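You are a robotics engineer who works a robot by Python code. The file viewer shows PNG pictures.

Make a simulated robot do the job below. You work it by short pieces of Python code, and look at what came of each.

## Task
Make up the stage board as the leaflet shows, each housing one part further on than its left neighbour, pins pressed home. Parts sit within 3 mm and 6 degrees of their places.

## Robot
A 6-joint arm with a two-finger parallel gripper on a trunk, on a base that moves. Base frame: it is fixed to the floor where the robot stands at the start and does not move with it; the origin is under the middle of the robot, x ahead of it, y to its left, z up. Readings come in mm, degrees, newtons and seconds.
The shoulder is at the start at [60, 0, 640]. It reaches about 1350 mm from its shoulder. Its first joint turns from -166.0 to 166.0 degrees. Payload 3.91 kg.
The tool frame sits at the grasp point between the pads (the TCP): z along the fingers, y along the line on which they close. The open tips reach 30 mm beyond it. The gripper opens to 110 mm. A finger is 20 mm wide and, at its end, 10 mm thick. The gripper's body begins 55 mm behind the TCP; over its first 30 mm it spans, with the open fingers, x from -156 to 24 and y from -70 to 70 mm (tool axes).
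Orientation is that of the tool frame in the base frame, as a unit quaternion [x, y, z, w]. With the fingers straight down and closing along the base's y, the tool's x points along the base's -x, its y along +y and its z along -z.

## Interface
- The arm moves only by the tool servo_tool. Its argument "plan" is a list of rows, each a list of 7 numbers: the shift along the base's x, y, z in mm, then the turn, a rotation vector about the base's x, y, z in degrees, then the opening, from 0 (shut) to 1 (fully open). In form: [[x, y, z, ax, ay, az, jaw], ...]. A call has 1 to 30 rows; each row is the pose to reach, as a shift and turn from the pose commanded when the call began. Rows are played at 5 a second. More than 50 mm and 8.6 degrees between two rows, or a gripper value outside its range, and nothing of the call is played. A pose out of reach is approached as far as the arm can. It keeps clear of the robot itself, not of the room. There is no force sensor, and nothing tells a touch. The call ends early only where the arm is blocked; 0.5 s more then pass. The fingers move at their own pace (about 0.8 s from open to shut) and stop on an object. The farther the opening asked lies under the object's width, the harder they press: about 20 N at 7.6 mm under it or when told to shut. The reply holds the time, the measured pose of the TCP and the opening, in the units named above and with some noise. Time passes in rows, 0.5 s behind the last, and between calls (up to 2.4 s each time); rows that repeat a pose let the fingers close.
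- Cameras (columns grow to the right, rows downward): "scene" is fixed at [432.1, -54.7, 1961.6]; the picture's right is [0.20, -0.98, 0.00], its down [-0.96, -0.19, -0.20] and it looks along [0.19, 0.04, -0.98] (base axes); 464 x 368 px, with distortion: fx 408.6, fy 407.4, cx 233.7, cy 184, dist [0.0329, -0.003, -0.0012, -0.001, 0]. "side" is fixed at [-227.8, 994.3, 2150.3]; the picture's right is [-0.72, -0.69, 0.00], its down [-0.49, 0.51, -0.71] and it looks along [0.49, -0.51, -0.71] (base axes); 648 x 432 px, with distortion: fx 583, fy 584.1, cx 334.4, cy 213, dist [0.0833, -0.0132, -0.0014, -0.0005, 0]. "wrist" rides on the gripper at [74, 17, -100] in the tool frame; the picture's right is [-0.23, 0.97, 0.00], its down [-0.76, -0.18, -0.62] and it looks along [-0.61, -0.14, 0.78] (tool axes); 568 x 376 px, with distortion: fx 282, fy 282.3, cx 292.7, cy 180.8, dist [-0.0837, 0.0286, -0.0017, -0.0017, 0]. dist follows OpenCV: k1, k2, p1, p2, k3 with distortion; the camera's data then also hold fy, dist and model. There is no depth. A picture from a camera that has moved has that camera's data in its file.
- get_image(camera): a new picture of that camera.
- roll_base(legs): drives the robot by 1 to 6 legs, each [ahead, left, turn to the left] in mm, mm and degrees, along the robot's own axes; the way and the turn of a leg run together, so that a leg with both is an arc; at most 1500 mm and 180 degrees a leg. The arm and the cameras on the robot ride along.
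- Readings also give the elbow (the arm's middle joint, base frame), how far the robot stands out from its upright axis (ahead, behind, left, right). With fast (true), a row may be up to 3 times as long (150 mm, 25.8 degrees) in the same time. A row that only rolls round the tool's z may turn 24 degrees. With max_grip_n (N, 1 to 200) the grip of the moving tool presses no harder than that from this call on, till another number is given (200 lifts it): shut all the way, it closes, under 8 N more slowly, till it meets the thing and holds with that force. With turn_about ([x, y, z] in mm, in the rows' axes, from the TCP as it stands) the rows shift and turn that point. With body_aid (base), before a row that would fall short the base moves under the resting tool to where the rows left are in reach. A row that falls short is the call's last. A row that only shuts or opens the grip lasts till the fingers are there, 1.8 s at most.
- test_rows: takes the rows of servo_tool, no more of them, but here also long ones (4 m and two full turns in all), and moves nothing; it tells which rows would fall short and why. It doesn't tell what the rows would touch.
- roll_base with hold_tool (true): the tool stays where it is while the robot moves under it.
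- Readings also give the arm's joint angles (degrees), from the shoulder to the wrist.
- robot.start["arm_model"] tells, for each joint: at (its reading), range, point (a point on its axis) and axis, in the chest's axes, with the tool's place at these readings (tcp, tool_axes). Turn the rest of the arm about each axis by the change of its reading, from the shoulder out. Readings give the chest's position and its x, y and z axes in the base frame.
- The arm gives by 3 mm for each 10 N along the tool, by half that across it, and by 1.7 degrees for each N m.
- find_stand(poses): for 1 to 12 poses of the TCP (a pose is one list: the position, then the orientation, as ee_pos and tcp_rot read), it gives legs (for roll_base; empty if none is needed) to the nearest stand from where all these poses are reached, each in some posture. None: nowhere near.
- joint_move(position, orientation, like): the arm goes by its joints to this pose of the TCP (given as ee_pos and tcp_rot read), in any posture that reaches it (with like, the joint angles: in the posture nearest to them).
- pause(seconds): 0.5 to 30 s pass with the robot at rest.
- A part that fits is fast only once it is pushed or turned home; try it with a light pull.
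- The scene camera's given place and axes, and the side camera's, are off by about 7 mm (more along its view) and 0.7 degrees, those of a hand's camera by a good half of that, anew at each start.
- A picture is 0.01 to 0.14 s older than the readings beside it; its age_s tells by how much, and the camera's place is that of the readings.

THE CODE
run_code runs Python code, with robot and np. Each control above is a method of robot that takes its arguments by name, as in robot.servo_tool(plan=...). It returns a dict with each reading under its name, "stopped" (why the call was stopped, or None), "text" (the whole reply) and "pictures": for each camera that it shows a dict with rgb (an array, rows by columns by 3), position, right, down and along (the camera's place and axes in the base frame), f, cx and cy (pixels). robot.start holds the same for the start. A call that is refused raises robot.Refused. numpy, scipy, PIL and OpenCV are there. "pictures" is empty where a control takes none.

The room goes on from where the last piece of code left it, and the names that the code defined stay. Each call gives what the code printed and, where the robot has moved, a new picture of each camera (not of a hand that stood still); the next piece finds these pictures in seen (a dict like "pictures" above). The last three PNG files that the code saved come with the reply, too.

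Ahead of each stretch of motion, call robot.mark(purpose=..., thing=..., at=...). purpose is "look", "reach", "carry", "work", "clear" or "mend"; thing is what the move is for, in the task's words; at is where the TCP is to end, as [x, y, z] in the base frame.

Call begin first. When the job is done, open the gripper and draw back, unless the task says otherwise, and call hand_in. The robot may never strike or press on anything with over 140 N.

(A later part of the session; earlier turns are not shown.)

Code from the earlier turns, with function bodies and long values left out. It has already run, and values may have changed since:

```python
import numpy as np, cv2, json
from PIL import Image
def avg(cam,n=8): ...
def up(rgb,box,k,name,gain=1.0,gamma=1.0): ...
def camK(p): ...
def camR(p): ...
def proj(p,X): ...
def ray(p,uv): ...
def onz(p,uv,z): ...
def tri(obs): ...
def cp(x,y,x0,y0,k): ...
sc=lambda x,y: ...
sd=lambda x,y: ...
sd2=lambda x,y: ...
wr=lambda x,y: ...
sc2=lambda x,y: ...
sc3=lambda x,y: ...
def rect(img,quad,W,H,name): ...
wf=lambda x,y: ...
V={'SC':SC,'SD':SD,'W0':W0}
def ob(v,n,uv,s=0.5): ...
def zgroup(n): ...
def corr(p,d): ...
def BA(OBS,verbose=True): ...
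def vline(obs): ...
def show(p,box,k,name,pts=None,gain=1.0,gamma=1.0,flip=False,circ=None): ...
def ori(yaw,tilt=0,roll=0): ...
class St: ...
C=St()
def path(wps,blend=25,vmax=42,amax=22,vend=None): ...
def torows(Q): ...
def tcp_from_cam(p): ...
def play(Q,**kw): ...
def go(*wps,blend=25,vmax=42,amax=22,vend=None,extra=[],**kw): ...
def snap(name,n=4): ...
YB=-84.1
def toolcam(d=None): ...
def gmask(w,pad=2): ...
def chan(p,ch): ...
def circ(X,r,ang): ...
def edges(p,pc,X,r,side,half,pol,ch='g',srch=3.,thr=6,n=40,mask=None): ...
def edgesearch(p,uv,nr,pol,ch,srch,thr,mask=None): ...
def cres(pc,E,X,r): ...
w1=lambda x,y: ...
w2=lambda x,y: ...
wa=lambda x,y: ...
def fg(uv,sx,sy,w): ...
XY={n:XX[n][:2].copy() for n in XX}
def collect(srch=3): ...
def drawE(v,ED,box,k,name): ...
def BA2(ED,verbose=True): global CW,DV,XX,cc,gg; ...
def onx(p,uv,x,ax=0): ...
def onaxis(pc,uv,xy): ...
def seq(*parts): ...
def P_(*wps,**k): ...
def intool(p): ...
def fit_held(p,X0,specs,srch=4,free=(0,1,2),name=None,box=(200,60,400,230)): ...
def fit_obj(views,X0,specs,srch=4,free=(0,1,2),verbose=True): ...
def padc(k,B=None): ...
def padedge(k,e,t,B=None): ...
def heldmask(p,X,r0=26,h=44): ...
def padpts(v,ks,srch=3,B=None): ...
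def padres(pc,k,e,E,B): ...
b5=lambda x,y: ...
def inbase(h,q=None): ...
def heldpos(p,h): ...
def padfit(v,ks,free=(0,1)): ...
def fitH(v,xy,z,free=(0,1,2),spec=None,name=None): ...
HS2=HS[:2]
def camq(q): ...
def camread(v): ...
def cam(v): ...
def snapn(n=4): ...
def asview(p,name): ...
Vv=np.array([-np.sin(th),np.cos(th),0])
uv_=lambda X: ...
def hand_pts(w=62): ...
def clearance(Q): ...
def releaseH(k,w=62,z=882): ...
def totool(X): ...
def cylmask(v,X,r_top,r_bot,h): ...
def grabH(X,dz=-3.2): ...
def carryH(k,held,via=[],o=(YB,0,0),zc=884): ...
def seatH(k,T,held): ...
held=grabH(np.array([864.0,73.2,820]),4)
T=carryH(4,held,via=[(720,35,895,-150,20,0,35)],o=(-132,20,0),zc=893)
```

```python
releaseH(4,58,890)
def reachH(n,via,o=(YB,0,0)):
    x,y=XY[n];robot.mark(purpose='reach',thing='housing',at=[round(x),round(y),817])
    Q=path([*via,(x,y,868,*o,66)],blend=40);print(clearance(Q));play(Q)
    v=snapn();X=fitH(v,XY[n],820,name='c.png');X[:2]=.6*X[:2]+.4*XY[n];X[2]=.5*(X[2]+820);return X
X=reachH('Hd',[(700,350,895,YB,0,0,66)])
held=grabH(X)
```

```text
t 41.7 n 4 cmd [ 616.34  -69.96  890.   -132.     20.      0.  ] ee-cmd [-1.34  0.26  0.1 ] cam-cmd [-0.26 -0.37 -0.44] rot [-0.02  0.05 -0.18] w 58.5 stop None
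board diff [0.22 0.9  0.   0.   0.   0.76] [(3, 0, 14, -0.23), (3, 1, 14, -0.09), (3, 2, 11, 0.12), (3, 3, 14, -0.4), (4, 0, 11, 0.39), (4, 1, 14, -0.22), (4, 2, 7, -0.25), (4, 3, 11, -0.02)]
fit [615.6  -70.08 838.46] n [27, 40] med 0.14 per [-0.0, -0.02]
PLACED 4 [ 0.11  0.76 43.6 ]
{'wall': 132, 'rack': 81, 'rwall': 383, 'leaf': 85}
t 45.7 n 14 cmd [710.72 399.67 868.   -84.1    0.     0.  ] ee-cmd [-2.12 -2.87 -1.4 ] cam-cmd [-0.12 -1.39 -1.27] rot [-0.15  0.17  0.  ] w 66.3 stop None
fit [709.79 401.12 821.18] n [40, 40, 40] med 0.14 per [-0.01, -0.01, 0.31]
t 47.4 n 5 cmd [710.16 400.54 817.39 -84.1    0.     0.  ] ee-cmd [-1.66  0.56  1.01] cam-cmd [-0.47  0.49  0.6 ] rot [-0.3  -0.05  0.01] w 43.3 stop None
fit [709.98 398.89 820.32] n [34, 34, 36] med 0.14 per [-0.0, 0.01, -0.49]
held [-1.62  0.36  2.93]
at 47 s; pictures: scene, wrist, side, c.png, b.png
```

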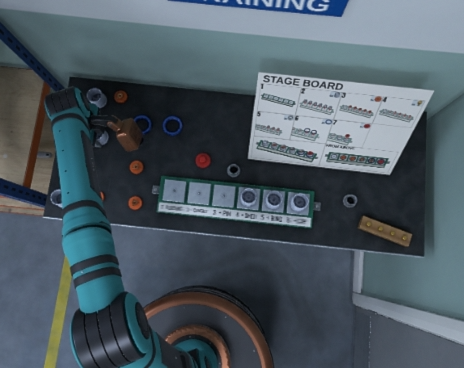

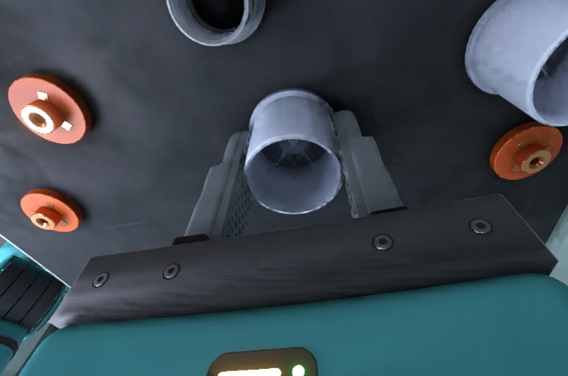

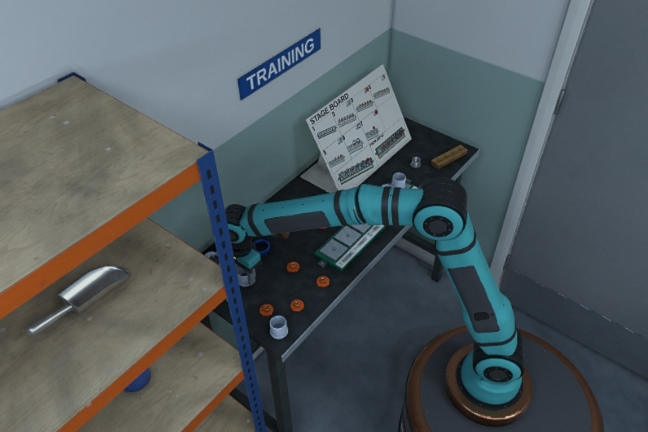

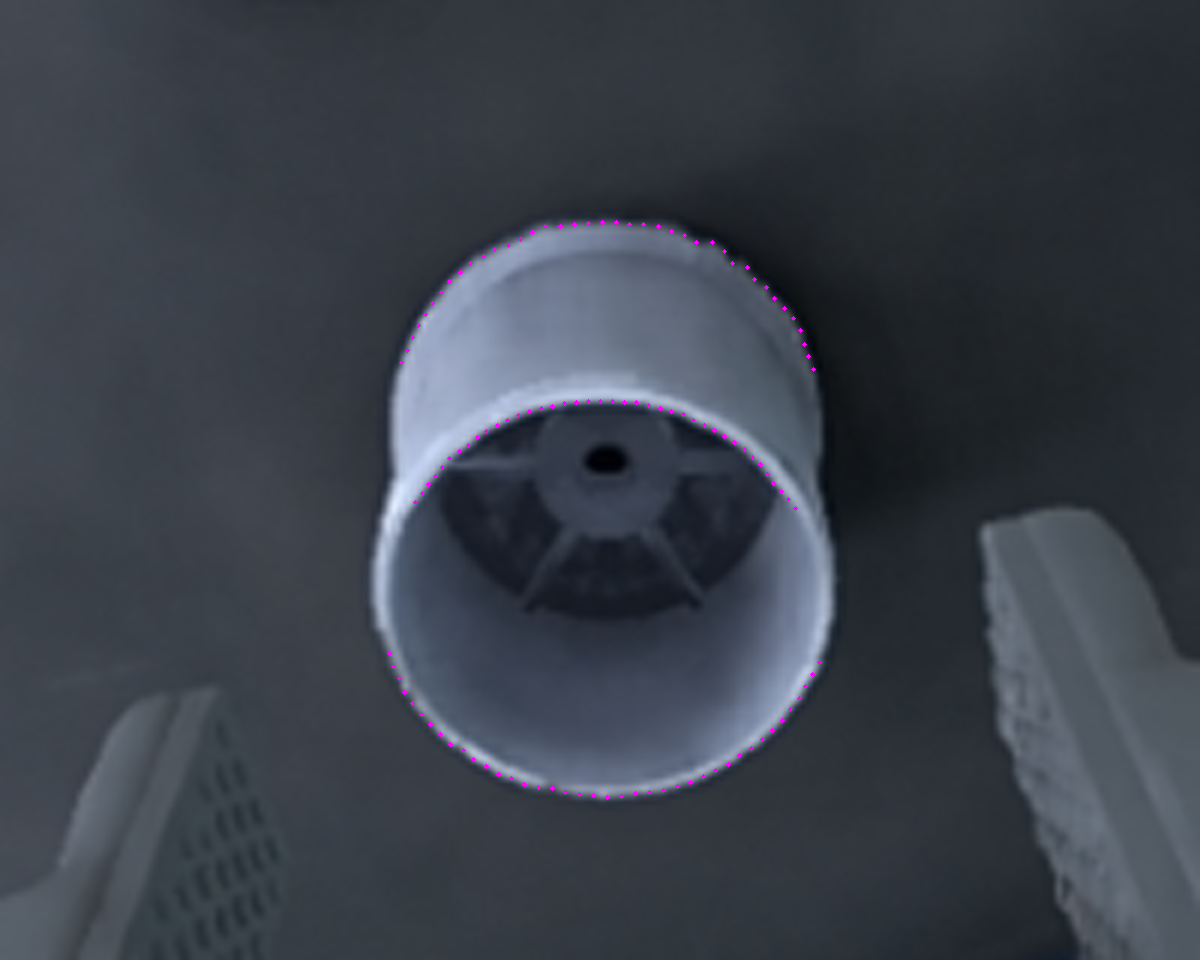

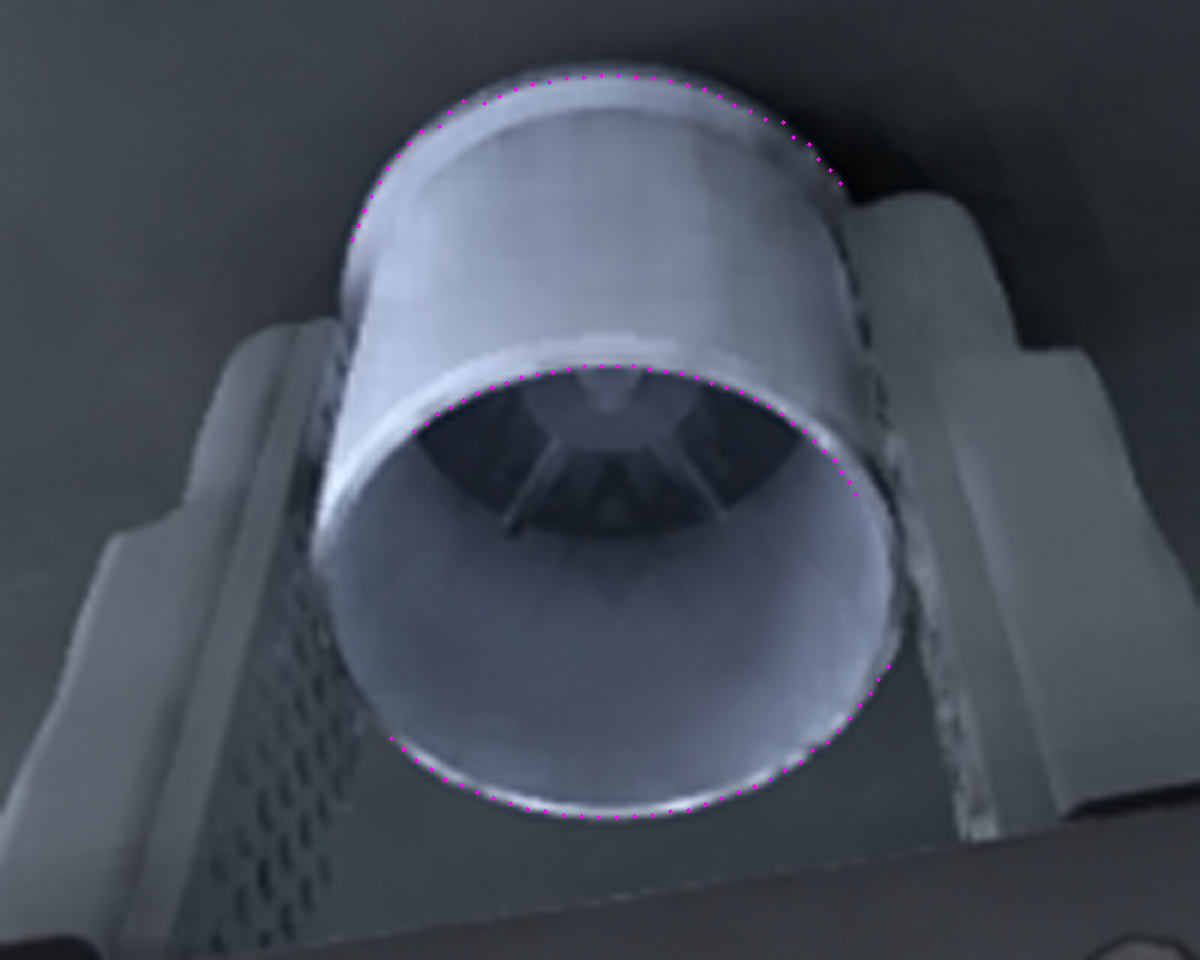

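```python
T=carryH(3,held)
if np.abs(T[:2]-C.q[:2]).max()<3: rel=seatH(3,T,held)
```

```text
{'wall': 132, 'rack': 80, 'rwall': 443, 'leaf': 98}
t 51.8 n 16 cmd [608.44   1.64 843.67 -84.1    0.     0.  ] ee-cmd [-1.44 -3.04  2.43] cam-cmd [-1.31 -2.25  1.05] rot [-0.09  0.05  0.02] w 43.3 stop None
board diff [ 0.59  2.18  0.    0.    0.   -0.67] [(2, 0, 3, -0.17), (2, 2, 6, -0.05), (2, 3, 14, -0.29), (3, 0, 6, -0.04), (3, 1, 14, -0.43), (3, 2, 6, -0.1)]
fit [608.28  -0.07 846.47] n [22, 34] med 0.11 per [-0.01, 0.01]
slip [ 0.03 -0.05 -0.13]
target-cmd [ 0.59  2.18 -9.87]
t 53.1 n 4 cmd [608.86   3.16 833.43 -84.1    0.     0.  ] ee-cmd [-1.36 -2.26  1.17] cam-cmd [-0.99 -2.58  1.65] rot [-0.38 -0.1   0.  ] w 43.3 stop None
board diff [ 0.19  1.38  0.    0.    0.   -1.17] [(2, 0, 4, -0.06), (2, 2, 7, -0.05), (2, 3, 14, -0.38), (3, 0, 5, -0.07), (3, 1, 14, -0.47), (3, 2, 5, -0.17)]
fit [608.69   1.43 836.19] n [23, 34] med 0.12 per [-0.01, 0.0]
SEAT rel [ 0.25  0.06 43.26] by held [ 0.22  0.14 43.44]
at 53 s; pictures: scene, wrist, side, a.png
```

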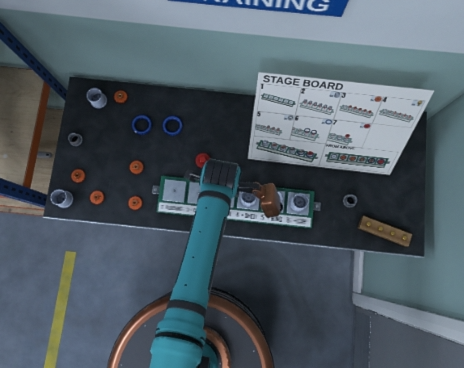

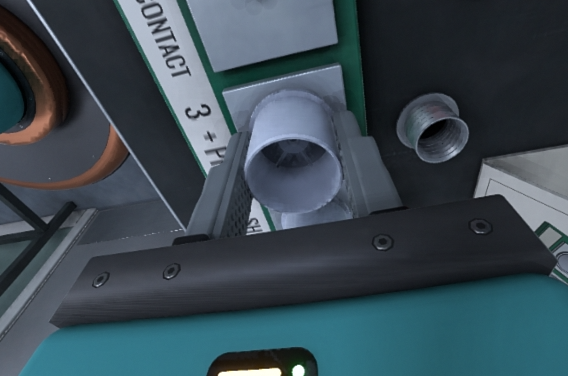

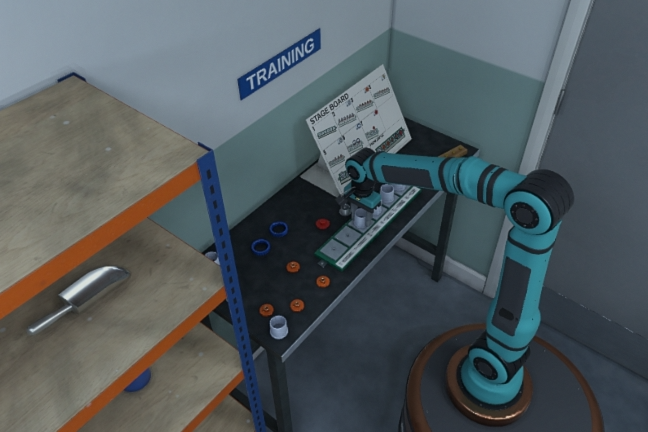

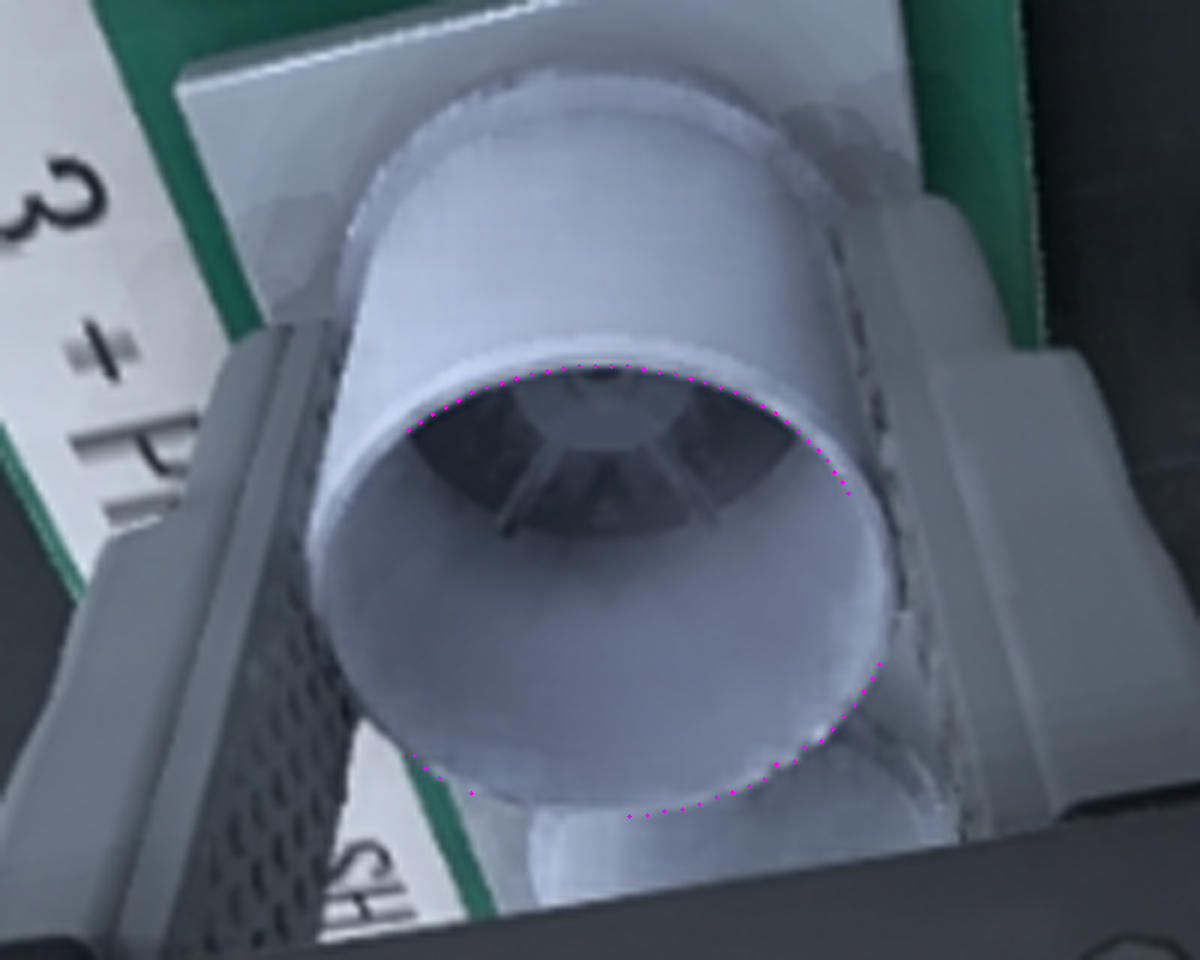

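```python
releaseH(3)
x,y=XY['He'];print(clearance([np.array([x,y,817,YB,0,0,60])]))
X=reachH('He',[(x-14,y-25,892,YB,0,0,66)])
held=grabH(X)
```

```text
t 54.6 n 4 cmd [608.86   3.16 882.   -84.1    0.     0.  ] ee-cmd [-2.86 -1.36 -0.2 ] cam-cmd [-3.42 -1.26  1.12] rot [ 0.14  0.05 -0.05] w 62.2 stop None
board diff [1.13 1.03 0.   0.   0.   0.51] [(2, 2, 6, -0.13), (2, 3, 14, -0.38), (3, 0, 14, -0.02), (3, 1, 14, -0.37), (3, 2, 11, -0.0)]
fit [609.46   1.47 838.03] n [39, 40] med 0.11 per [-0.0, -0.01]
PLACED 3 [ 0.08  0.45 43.42]
{'wall': 18, 'rack': 56, 'rwall': 854, 'leaf': 315}
{'wall': 18, 'rack': 56, 'rwall': 455, 'leaf': 79}
t 58.8 n 14 cmd [822.2  435.23 868.   -84.1    0.     0.  ] ee-cmd [-2.3  -2.63 -0.1 ] cam-cmd [-1.15  0.35  0.15] rot [ 0.13  0.12 -0.03] w 65.7 stop None
fit [821.94 434.74 820.06] n [40, 39, 40] med 0.13 per [-0.0, -0.12, 0.13]
t 60.5 n 5 cmd [822.05 434.94 816.83 -84.1    0.     0.  ] ee-cmd [-0.75 -1.64  1.07] cam-cmd [-0.02 -1.47  0.14] rot [-0.05 -0.01 -0.07] w 42.6 stop None
fit [821.74 434.9  820.18] n [33, 34, 31] med 0.18 per [-0.14, -0.18, 0.2]
held [-0.    0.31  3.35]
at 61 s; pictures: scene, wrist, side, c.png, b.png
```

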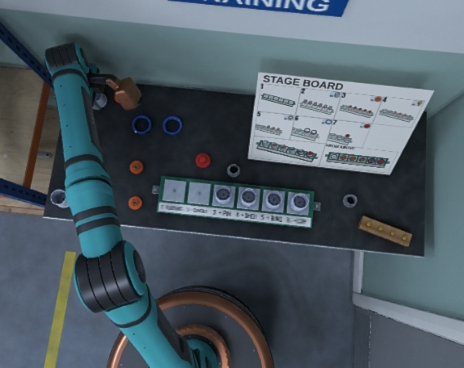

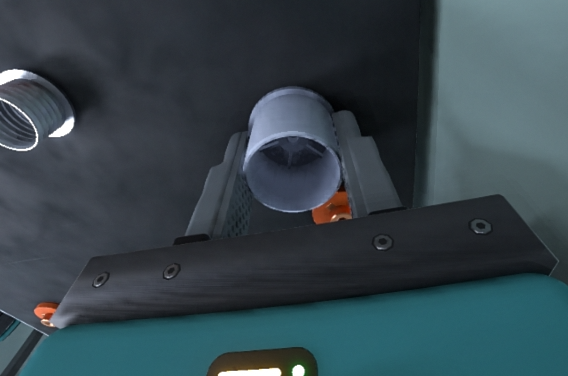

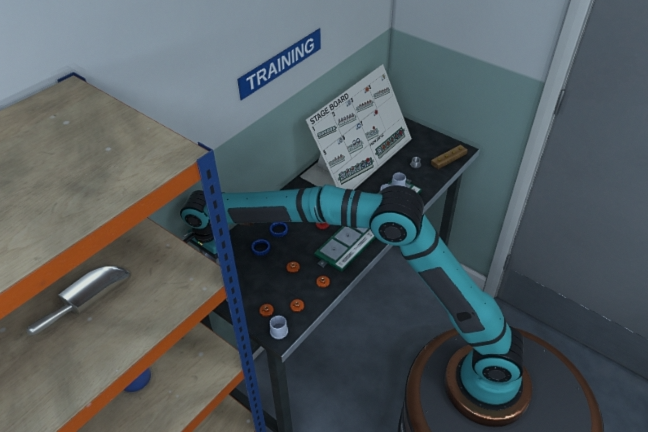

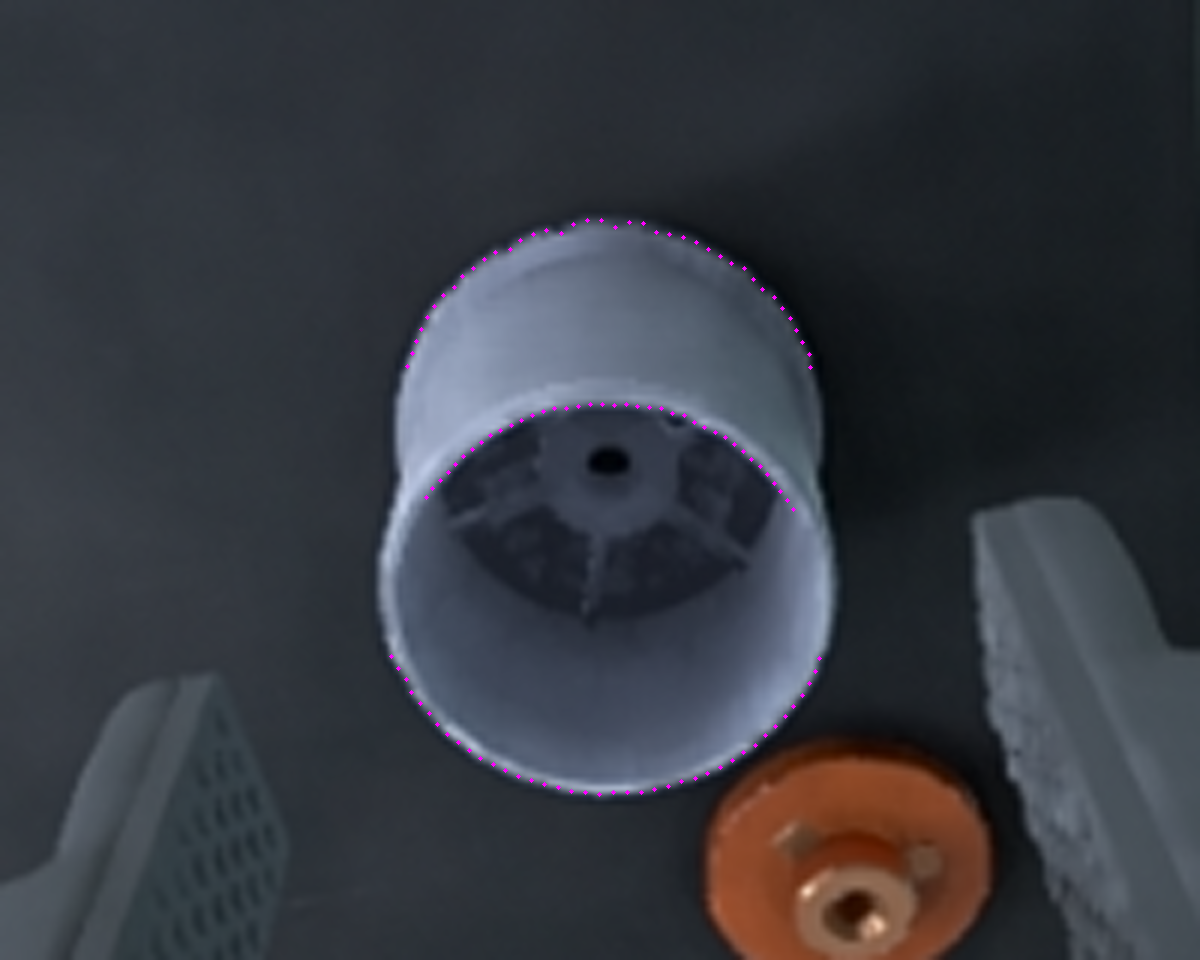

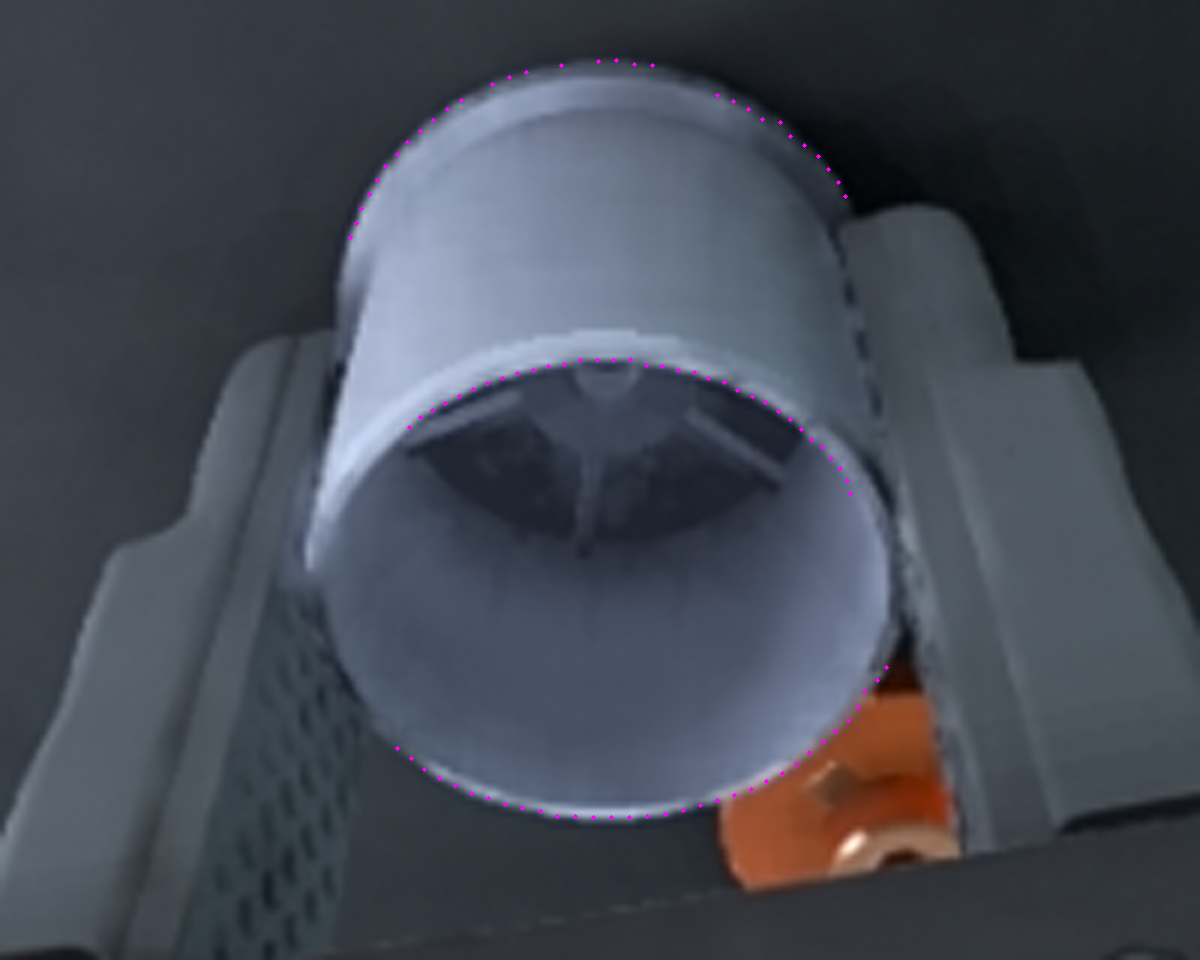

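```python
T=carryH(2,held)
if np.abs(T[:2]-C.q[:2]).max()<3: rel=seatH(2,T,held)
```

```text
{'wall': 18, 'rack': 56, 'rwall': 513, 'leaf': 95}
t 64.6 n 16 cmd [601.55  71.75 843.25 -84.1    0.     0.  ] ee-cmd [-2.45 -0.75  2.75] cam-cmd [-1.29  0.23  2.62] rot [-0.04  0.09 -0.06] w 42.6 stop None
board diff [ 1.3  -0.46  0.    0.    0.   -1.81] [(1, 0, 3, -0.21), (1, 2, 6, -0.01), (1, 3, 14, -0.35), (2, 0, 6, -0.03), (2, 1, 14, -0.46), (2, 2, 6, -0.07)]
fit [601.26  71.32 846.07] n [17, 33] med 0.12 per [-0.01, 0.01]
slip [ 0.02 -0.4  -0.53]
target-cmd [  1.3   -0.46 -11.01]
t 65.9 n 4 cmd [602.46  71.43 832.45 -84.1    0.     0.  ] ee-cmd [-2.96 -0.93  3.35] cam-cmd [-1.82 -1.64  3.72] rot [-0.21 -0.05 -0.04] w 42.6 stop None
board diff [ 0.91  0.49  0.    0.    0.   -2.6 ] [(1, 0, 3, -0.18), (1, 2, 6, -0.02), (1, 3, 14, -0.45), (2, 0, 5, -0.08), (2, 1, 14, -0.58), (2, 2, 5, -0.21)]
fit [602.17  71.07 835.38] n [18, 33] med 0.1 per [0.04, 0.02]
SEAT rel [ 0.03 -1.13 43.87] by held [ 0.   -0.81 44.29]
at 66 s; pictures: scene, wrist, side, a.png
```

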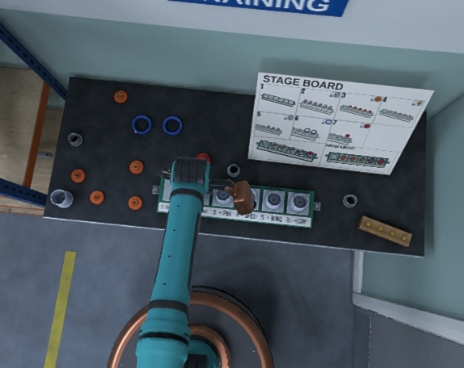

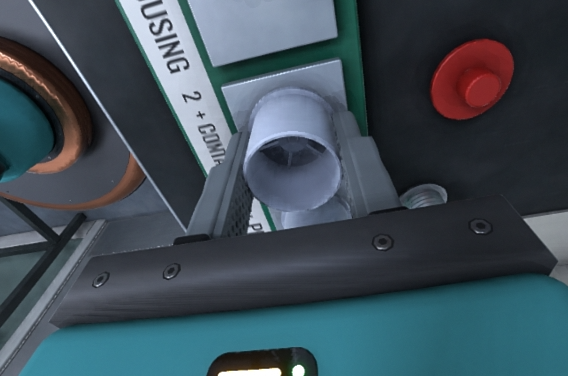

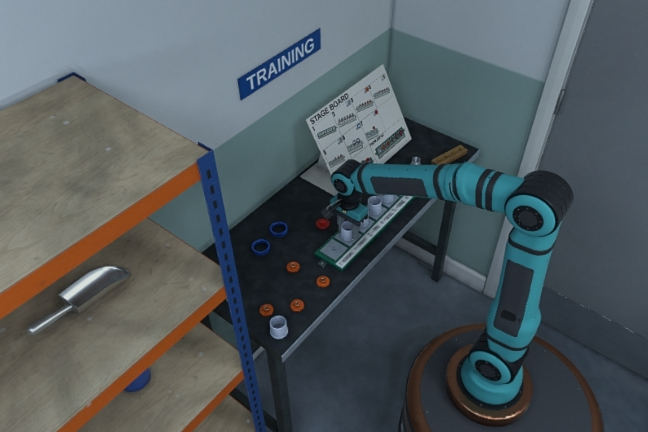

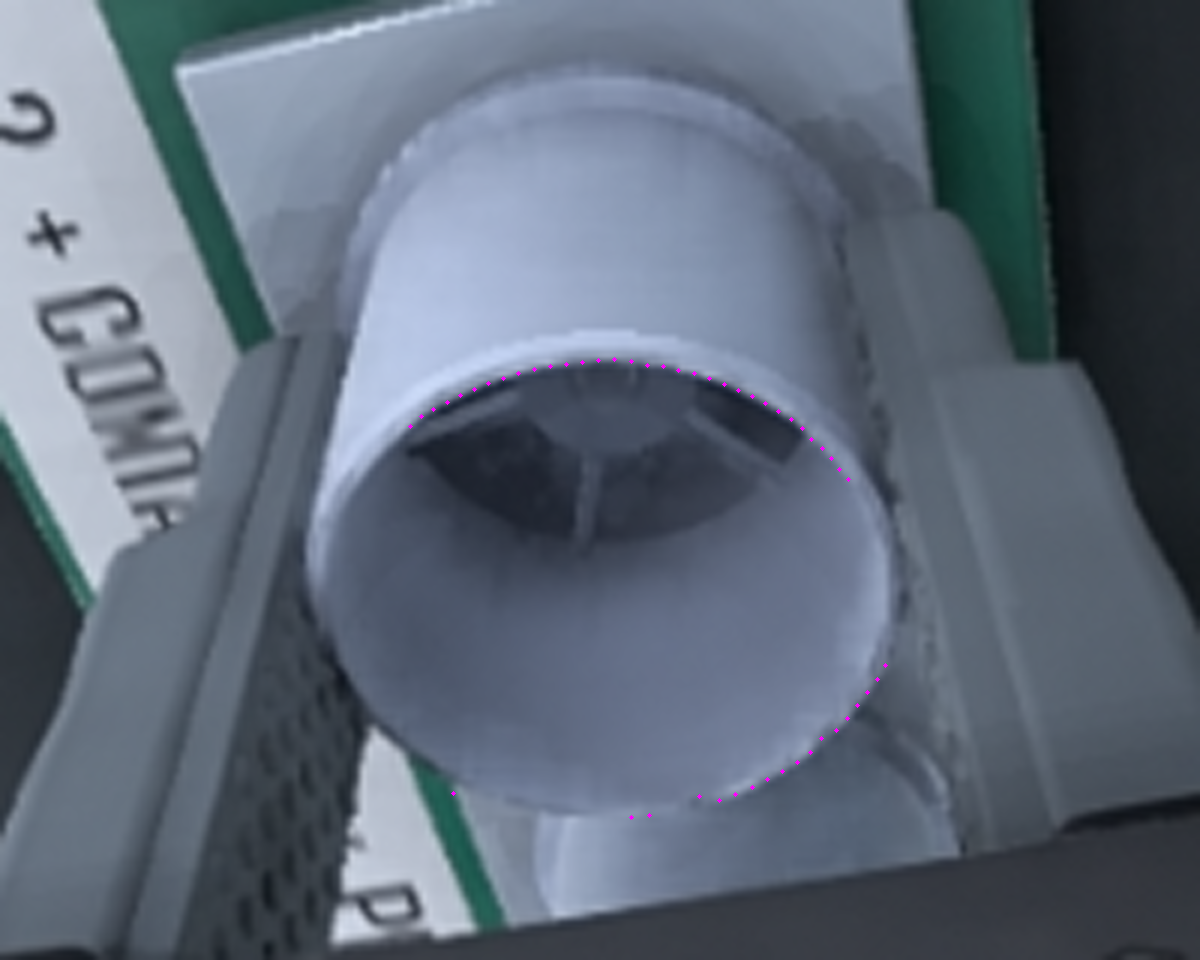

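```python
releaseH(2)
x,y=XY['Ha']
for yw in(-84,-60,-45,-30):
    P=np.r_[x,y,817]+hand_pts(66)@ori(yw).T;print(yw,clearance([np.array([x,y,817,yw,0,0,66])]),(P@Vv).max())
X=reachH('Ha',[(x+8,y-25,892,-42,0,0,66)],o=(-40,0,0))
held=grabH(X)
```

```text
t 67.4 n 4 cmd [602.46  71.43 882.   -84.1    0.     0.  ] ee-cmd [-3.56 -0.13  1.9 ] cam-cmd [-1.16  0.38  3.32] rot [-0.08  0.07 -0.07] w 61.6 stop None
board diff [ 0.75 -0.31  0.    0.    0.   -1.11] [(1, 2, 5, -0.08), (1, 3, 14, -0.29), (2, 0, 14, -0.0), (2, 1, 14, -0.47), (2, 2, 11, -0.09)]
fit [601.82  69.99 835.78] n [40, 40] med 0.13 per [0.01, 0.0]
PLACED 2 [-0.17 -1.41 42.79]
-84 {'wall': 327, 'rack': 8, 'rwall': 901, 'leaf': 362} 496.7121088987208
-60 {'wall': 293, 'rack': 6, 'rwall': 887, 'leaf': 348} 499.33419831736495
-45 {'wall': 263, 'rack': 10, 'rwall': 893, 'leaf': 354} 494.62132928655103
-30 {'wall': 242, 'rack': 43, 'rwall': 910, 'leaf': 371} 483.5064827016768
{'wall': 254, 'rack': 26, 'rwall': 523, 'leaf': 133}
t 70.4 n 12 cmd [506.94 452.31 868.   -40.     0.     0.  ] ee-cmd [ 0.16 -0.91  3.2 ] cam-cmd [0.45 0.93 2.17] rot [0.16 0.07 0.05] w 66.0 stop None
fit [506.64 451.87 817.36] n [40, 40, 40] med 0.13 per [-0.01, -0.12, 0.12]
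t 72.3 n 5 cmd [506.76 452.05 815.48 -40.     0.     0.  ] ee-cmd [-1.76  0.05  3.12] cam-cmd [-0.68 -0.44  1.59] rot [-0.03 -0.05 -0.05] w 43.4 stop None
fit [507.33 451.24 817.72] n [34, 35, 35] med 0.13 per [-0.07, -0.13, 0.12]
held [-0.96  0.25  2.24]
at 72 s; pictures: scene, wrist, side, c.png, b.png
```

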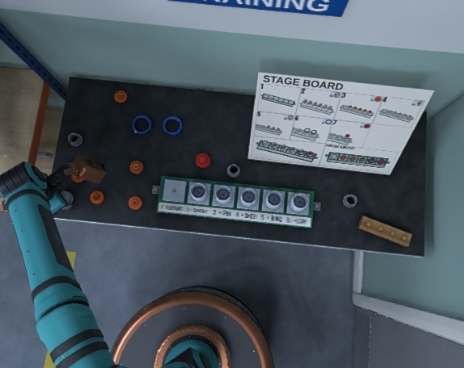

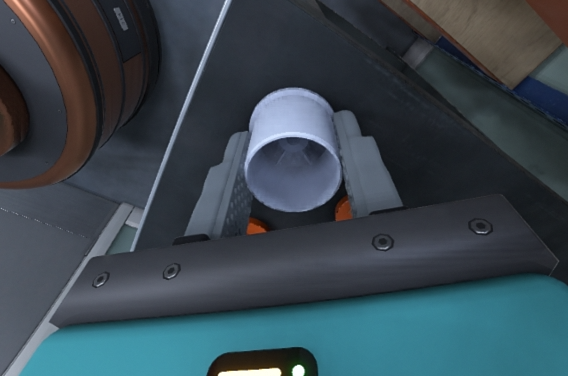

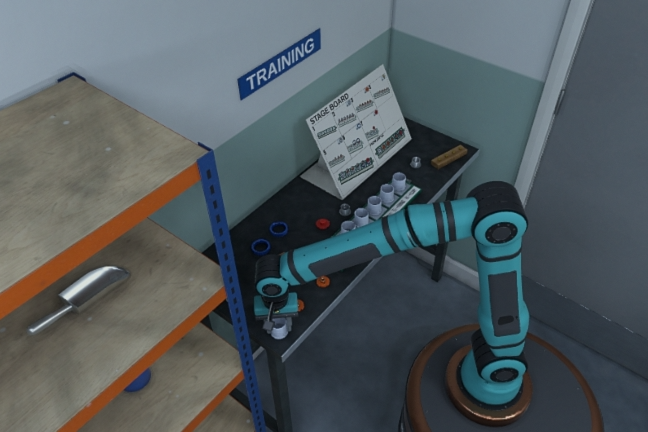

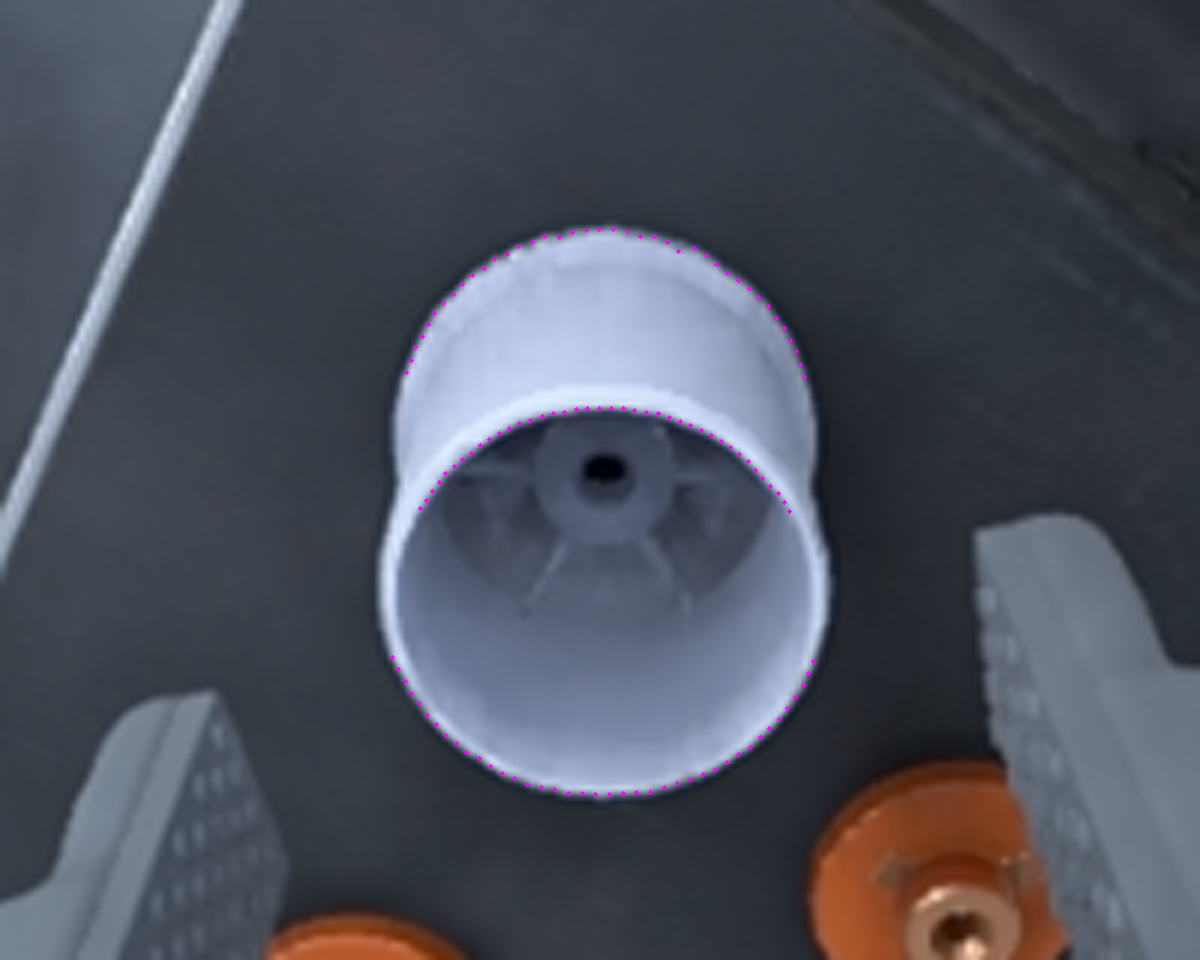

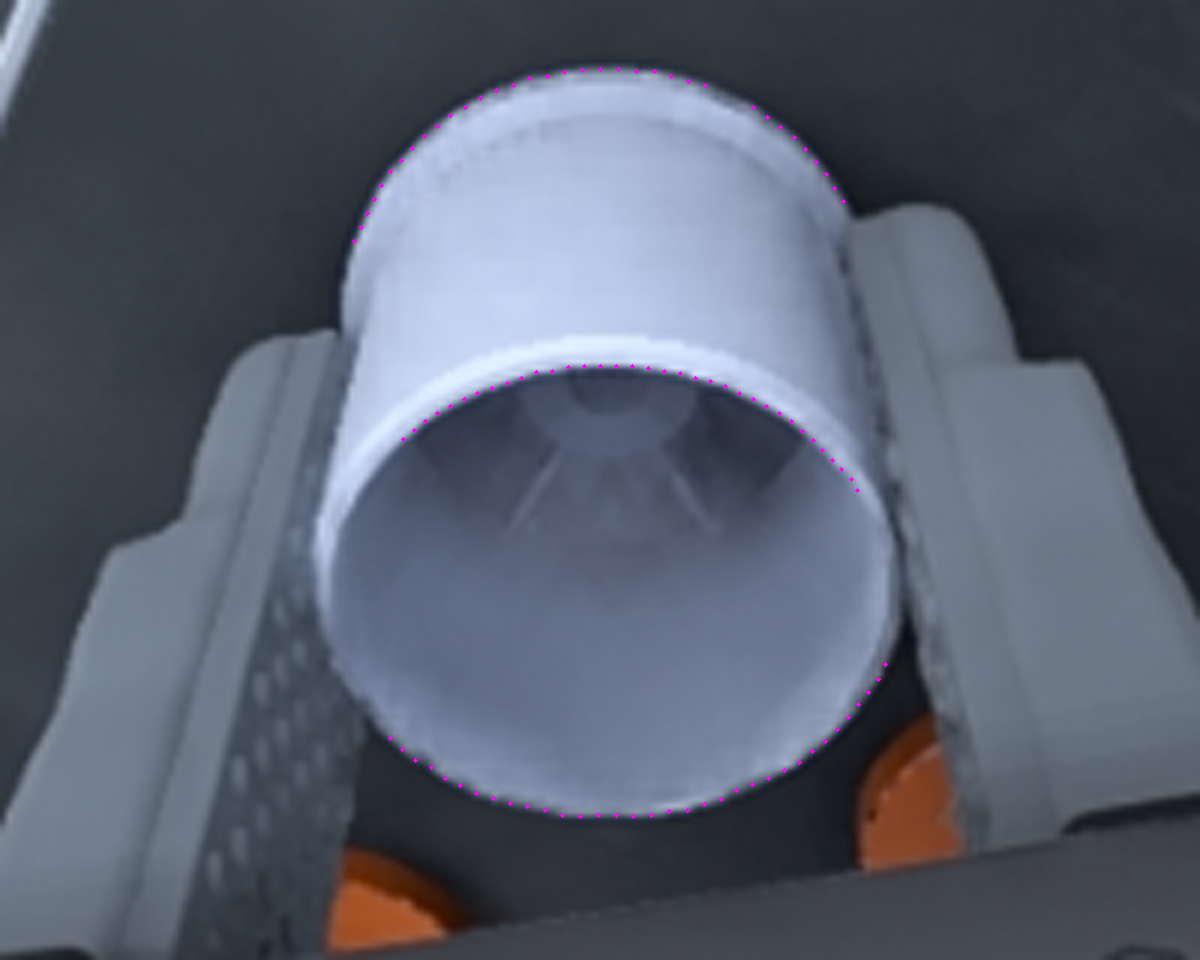

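```python
T=carryH(1,held,via=[(525,390,886,-48,0,0,35)])
if np.abs(T[:2]-C.q[:2]).max()<3: rel=seatH(1,T,held)
```

```text
{'wall': 255, 'rack': 26, 'rwall': 586, 'leaf': 134}
t 75.4 n 14 cmd [594.38 144.42 844.37 -84.1    0.     0.  ] ee-cmd [ 0.42 -1.82  1.53] cam-cmd [ 0.18 -1.28  3.72] rot [ 0.1   0.11 -0.11] w 43.4 stop None
board diff [-1.8  -0.22  0.    0.    0.   -1.96] [(1, 0, 6, -0.01), (1, 1, 14, 0.02), (1, 2, 6, -0.06)]
fit [594.19 143.09 846.15] n [18, 35] med 0.12 per [0.05, -0.0]
slip [-0.03 -0.35 -0.45]
target-cmd [ -1.8   -0.22 -11.16]
t 76.4 n 4 cmd [593.12 144.26 833.49 -84.1    0.     0.  ] ee-cmd [-0.72  0.54  2.01] cam-cmd [0.4  0.5  1.71] rot [ 0.   -0.   -0.06] w 43.4 stop None
board diff [-0.54 -1.01  0.    0.    0.   -2.9 ] [(1, 0, 5, 0.0), (1, 1, 14, -0.02), (1, 2, 5, -0.0)]
fit [592.96 142.93 835.29] n [19, 35] med 0.12 per [-0.02, -0.0]
SEAT rel [-0.73  0.5  44.09] by held [-0.72  0.86 44.53]
at 76 s; pictures: scene, wrist, side, a.png
```

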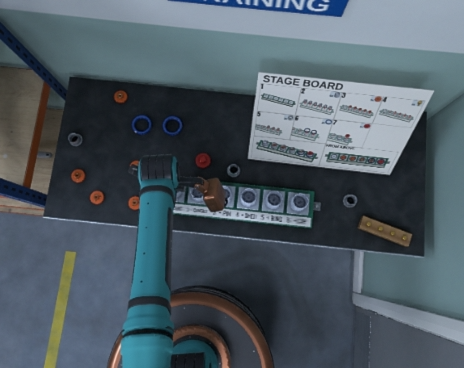

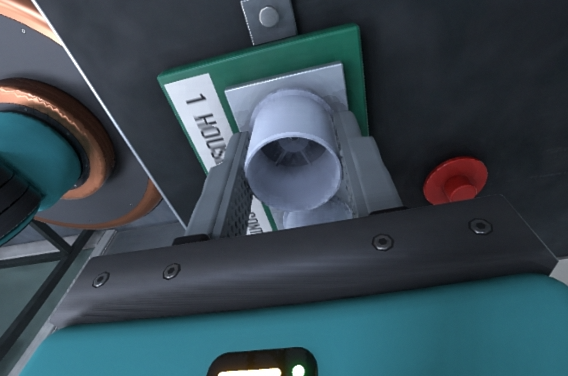

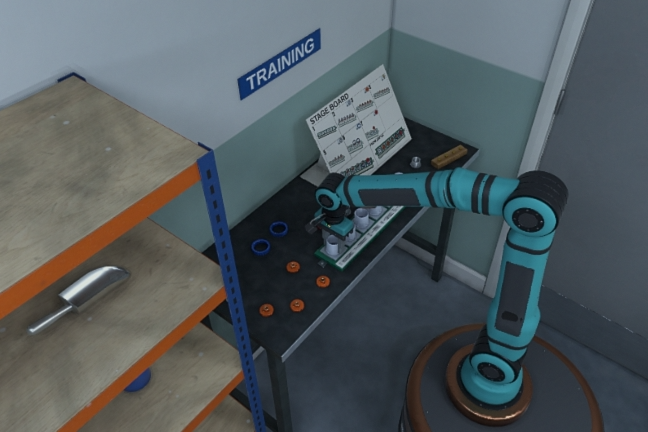

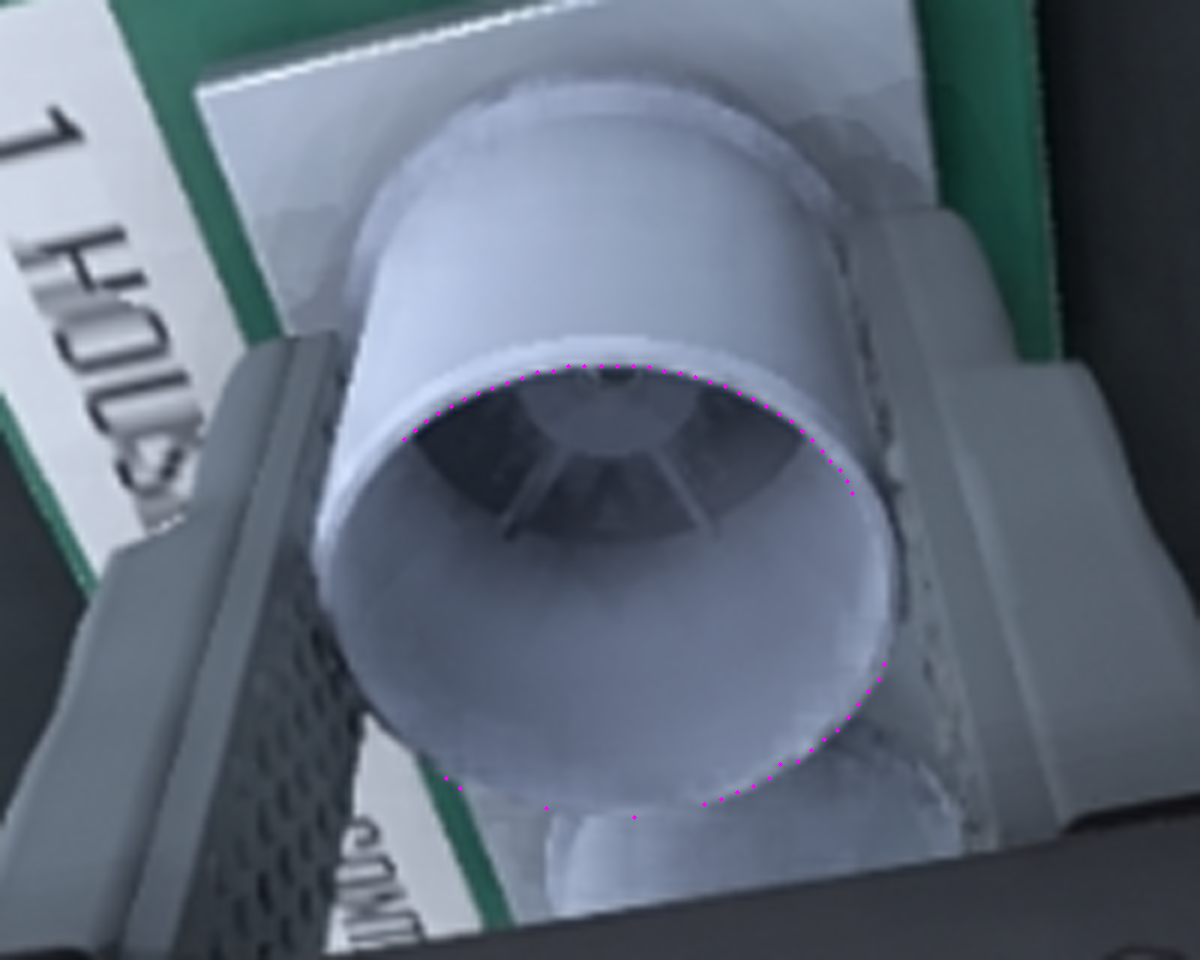

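```python
v=releaseH(1)
V.pop('Wtmp',None)
ims=[]
for k in sorted([k for k in V if k[0]=='W'],key=lambda s:int(s[1:])):
    im=np.ascontiguousarray(cv2.resize(V[k]['rgb'][:250],None,fx=.5,fy=.5,interpolation=cv2.INTER_AREA));cv2.putText(im,k,(3,118),0,.5,(255,255,0),1);ims.append(im);print(k,V[k]['cmd'],V[k]['width'])
while len(ims)%5: ims.append(0*ims[0])
Image.fromarray(np.vstack([np.hstack(ims[i:i+5]) for i in range(0,len(ims),5)])).save('a.png')
```

```text
t 78.1 n 4 cmd [593.12 144.26 882.   -84.1    0.     0.  ] ee-cmd [-0.52 -0.66  0.1 ] cam-cmd [-0.02 -0.87 -0.31] rot [ 0.02  0.11 -0.08] w 62.4 stop None
board diff [-0.3  -0.39  0.    0.    0.    0.06] [(1, 0, 14, -0.01), (1, 1, 14, -0.01), (1, 2, 10, -0.08)]
fit [593.52 143.58 837.7 ] n [40, 40] med 0.12 per [-0.0, 0.0]
PLACED 1 [-0.4   0.53 43.54]
W0 [ 350.  480. 1060.    0.    0.    0.] 109.9
W1 [540. 385. 985. -48.   0.   0.] 95.0
W2 [614.  342.  885.  -84.1   0.    0. ] 72.1
W3 [617.74 337.55 816.5  -84.1    0.     0.  ] 43.1
W4 [606.   20.  915.  -84.1   0.    0. ] 43.4
W5 [ 630.  -223.   908.   -84.1    0.     0. ] 43.4
W6 [ 629.77 -216.46  843.    -84.1     0.      0.  ] 43.4
W7 [ 631.27 -216.46  833.8   -84.1     0.      0.  ] 43.4
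W8 [ 631.27 -216.46  882.    -84.1     0.      0.  ] 65.2
W9 [684.93 202.59 868.   -84.1    0.     0.  ] 68.1
W10 [686.44 201.21 815.9  -84.1    0.     0.  ] 43.6
W11 [ 622.84 -145.29  841.77  -84.1     0.      0.  ] 43.6
W12 [ 622.56 -144.95  832.46  -84.1     0.      0.  ] 43.6
W13 [ 622.56 -144.95  882.    -84.1     0.      0.  ] 62.4
W14 [ 858.31   70.81  872.   -165.     20.      0.  ] 65.5
W15 [ 864.    73.2  824.  -165.    20.     0. ] 43.3
W16 [ 616.04  -71.58  849.59 -132.     20.      0.  ] 43.3
W17 [ 616.34  -69.96  839.98 -132.     20.      0.  ] 43.3
W18 [ 616.34  -69.96  890.   -132.     20.      0.  ] 58.5
W19 [710.72 399.67 868.   -84.1    0.     0.  ] 66.3
W20 [710.16 400.54 817.39 -84.1    0.     0.  ] 43.3
W21 [608.44   1.64 843.67 -84.1    0.     0.  ] 43.3
W22 [608.86   3.16 833.43 -84.1    0.     0.  ] 43.3
W23 [608.86   3.16 882.   -84.1    0.     0.  ] 62.2
W24 [822.2  435.23 868.   -84.1    0.     0.  ] 65.7
W25 [822.05 434.94 816.83 -84.1    0.     0.  ] 42.6
W26 [601.55  71.75 843.25 -84.1    0.     0.  ] 42.6
W27 [602.46  71.43 832.45 -84.1    0.     0.  ] 42.6
W28 [602.46  71.43 882.   -84.1    0.     0.  ] 61.6
W29 [506.94 452.31 868.   -40.     0.     0.  ] 66.0
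W30 [506.76 452.05 815.48 -40.     0.     0.  ] 43.4
W31 [594.38 144.42 844.37 -84.1    0.     0.  ] 43.4
W32 [593.12 144.26 833.49 -84.1    0.     0.  ] 43.4
W33 [593.12 144.26 882.   -84.1    0.     0.  ] 62.4
at 78 s; pictures: scene, wrist, side, a.png
```

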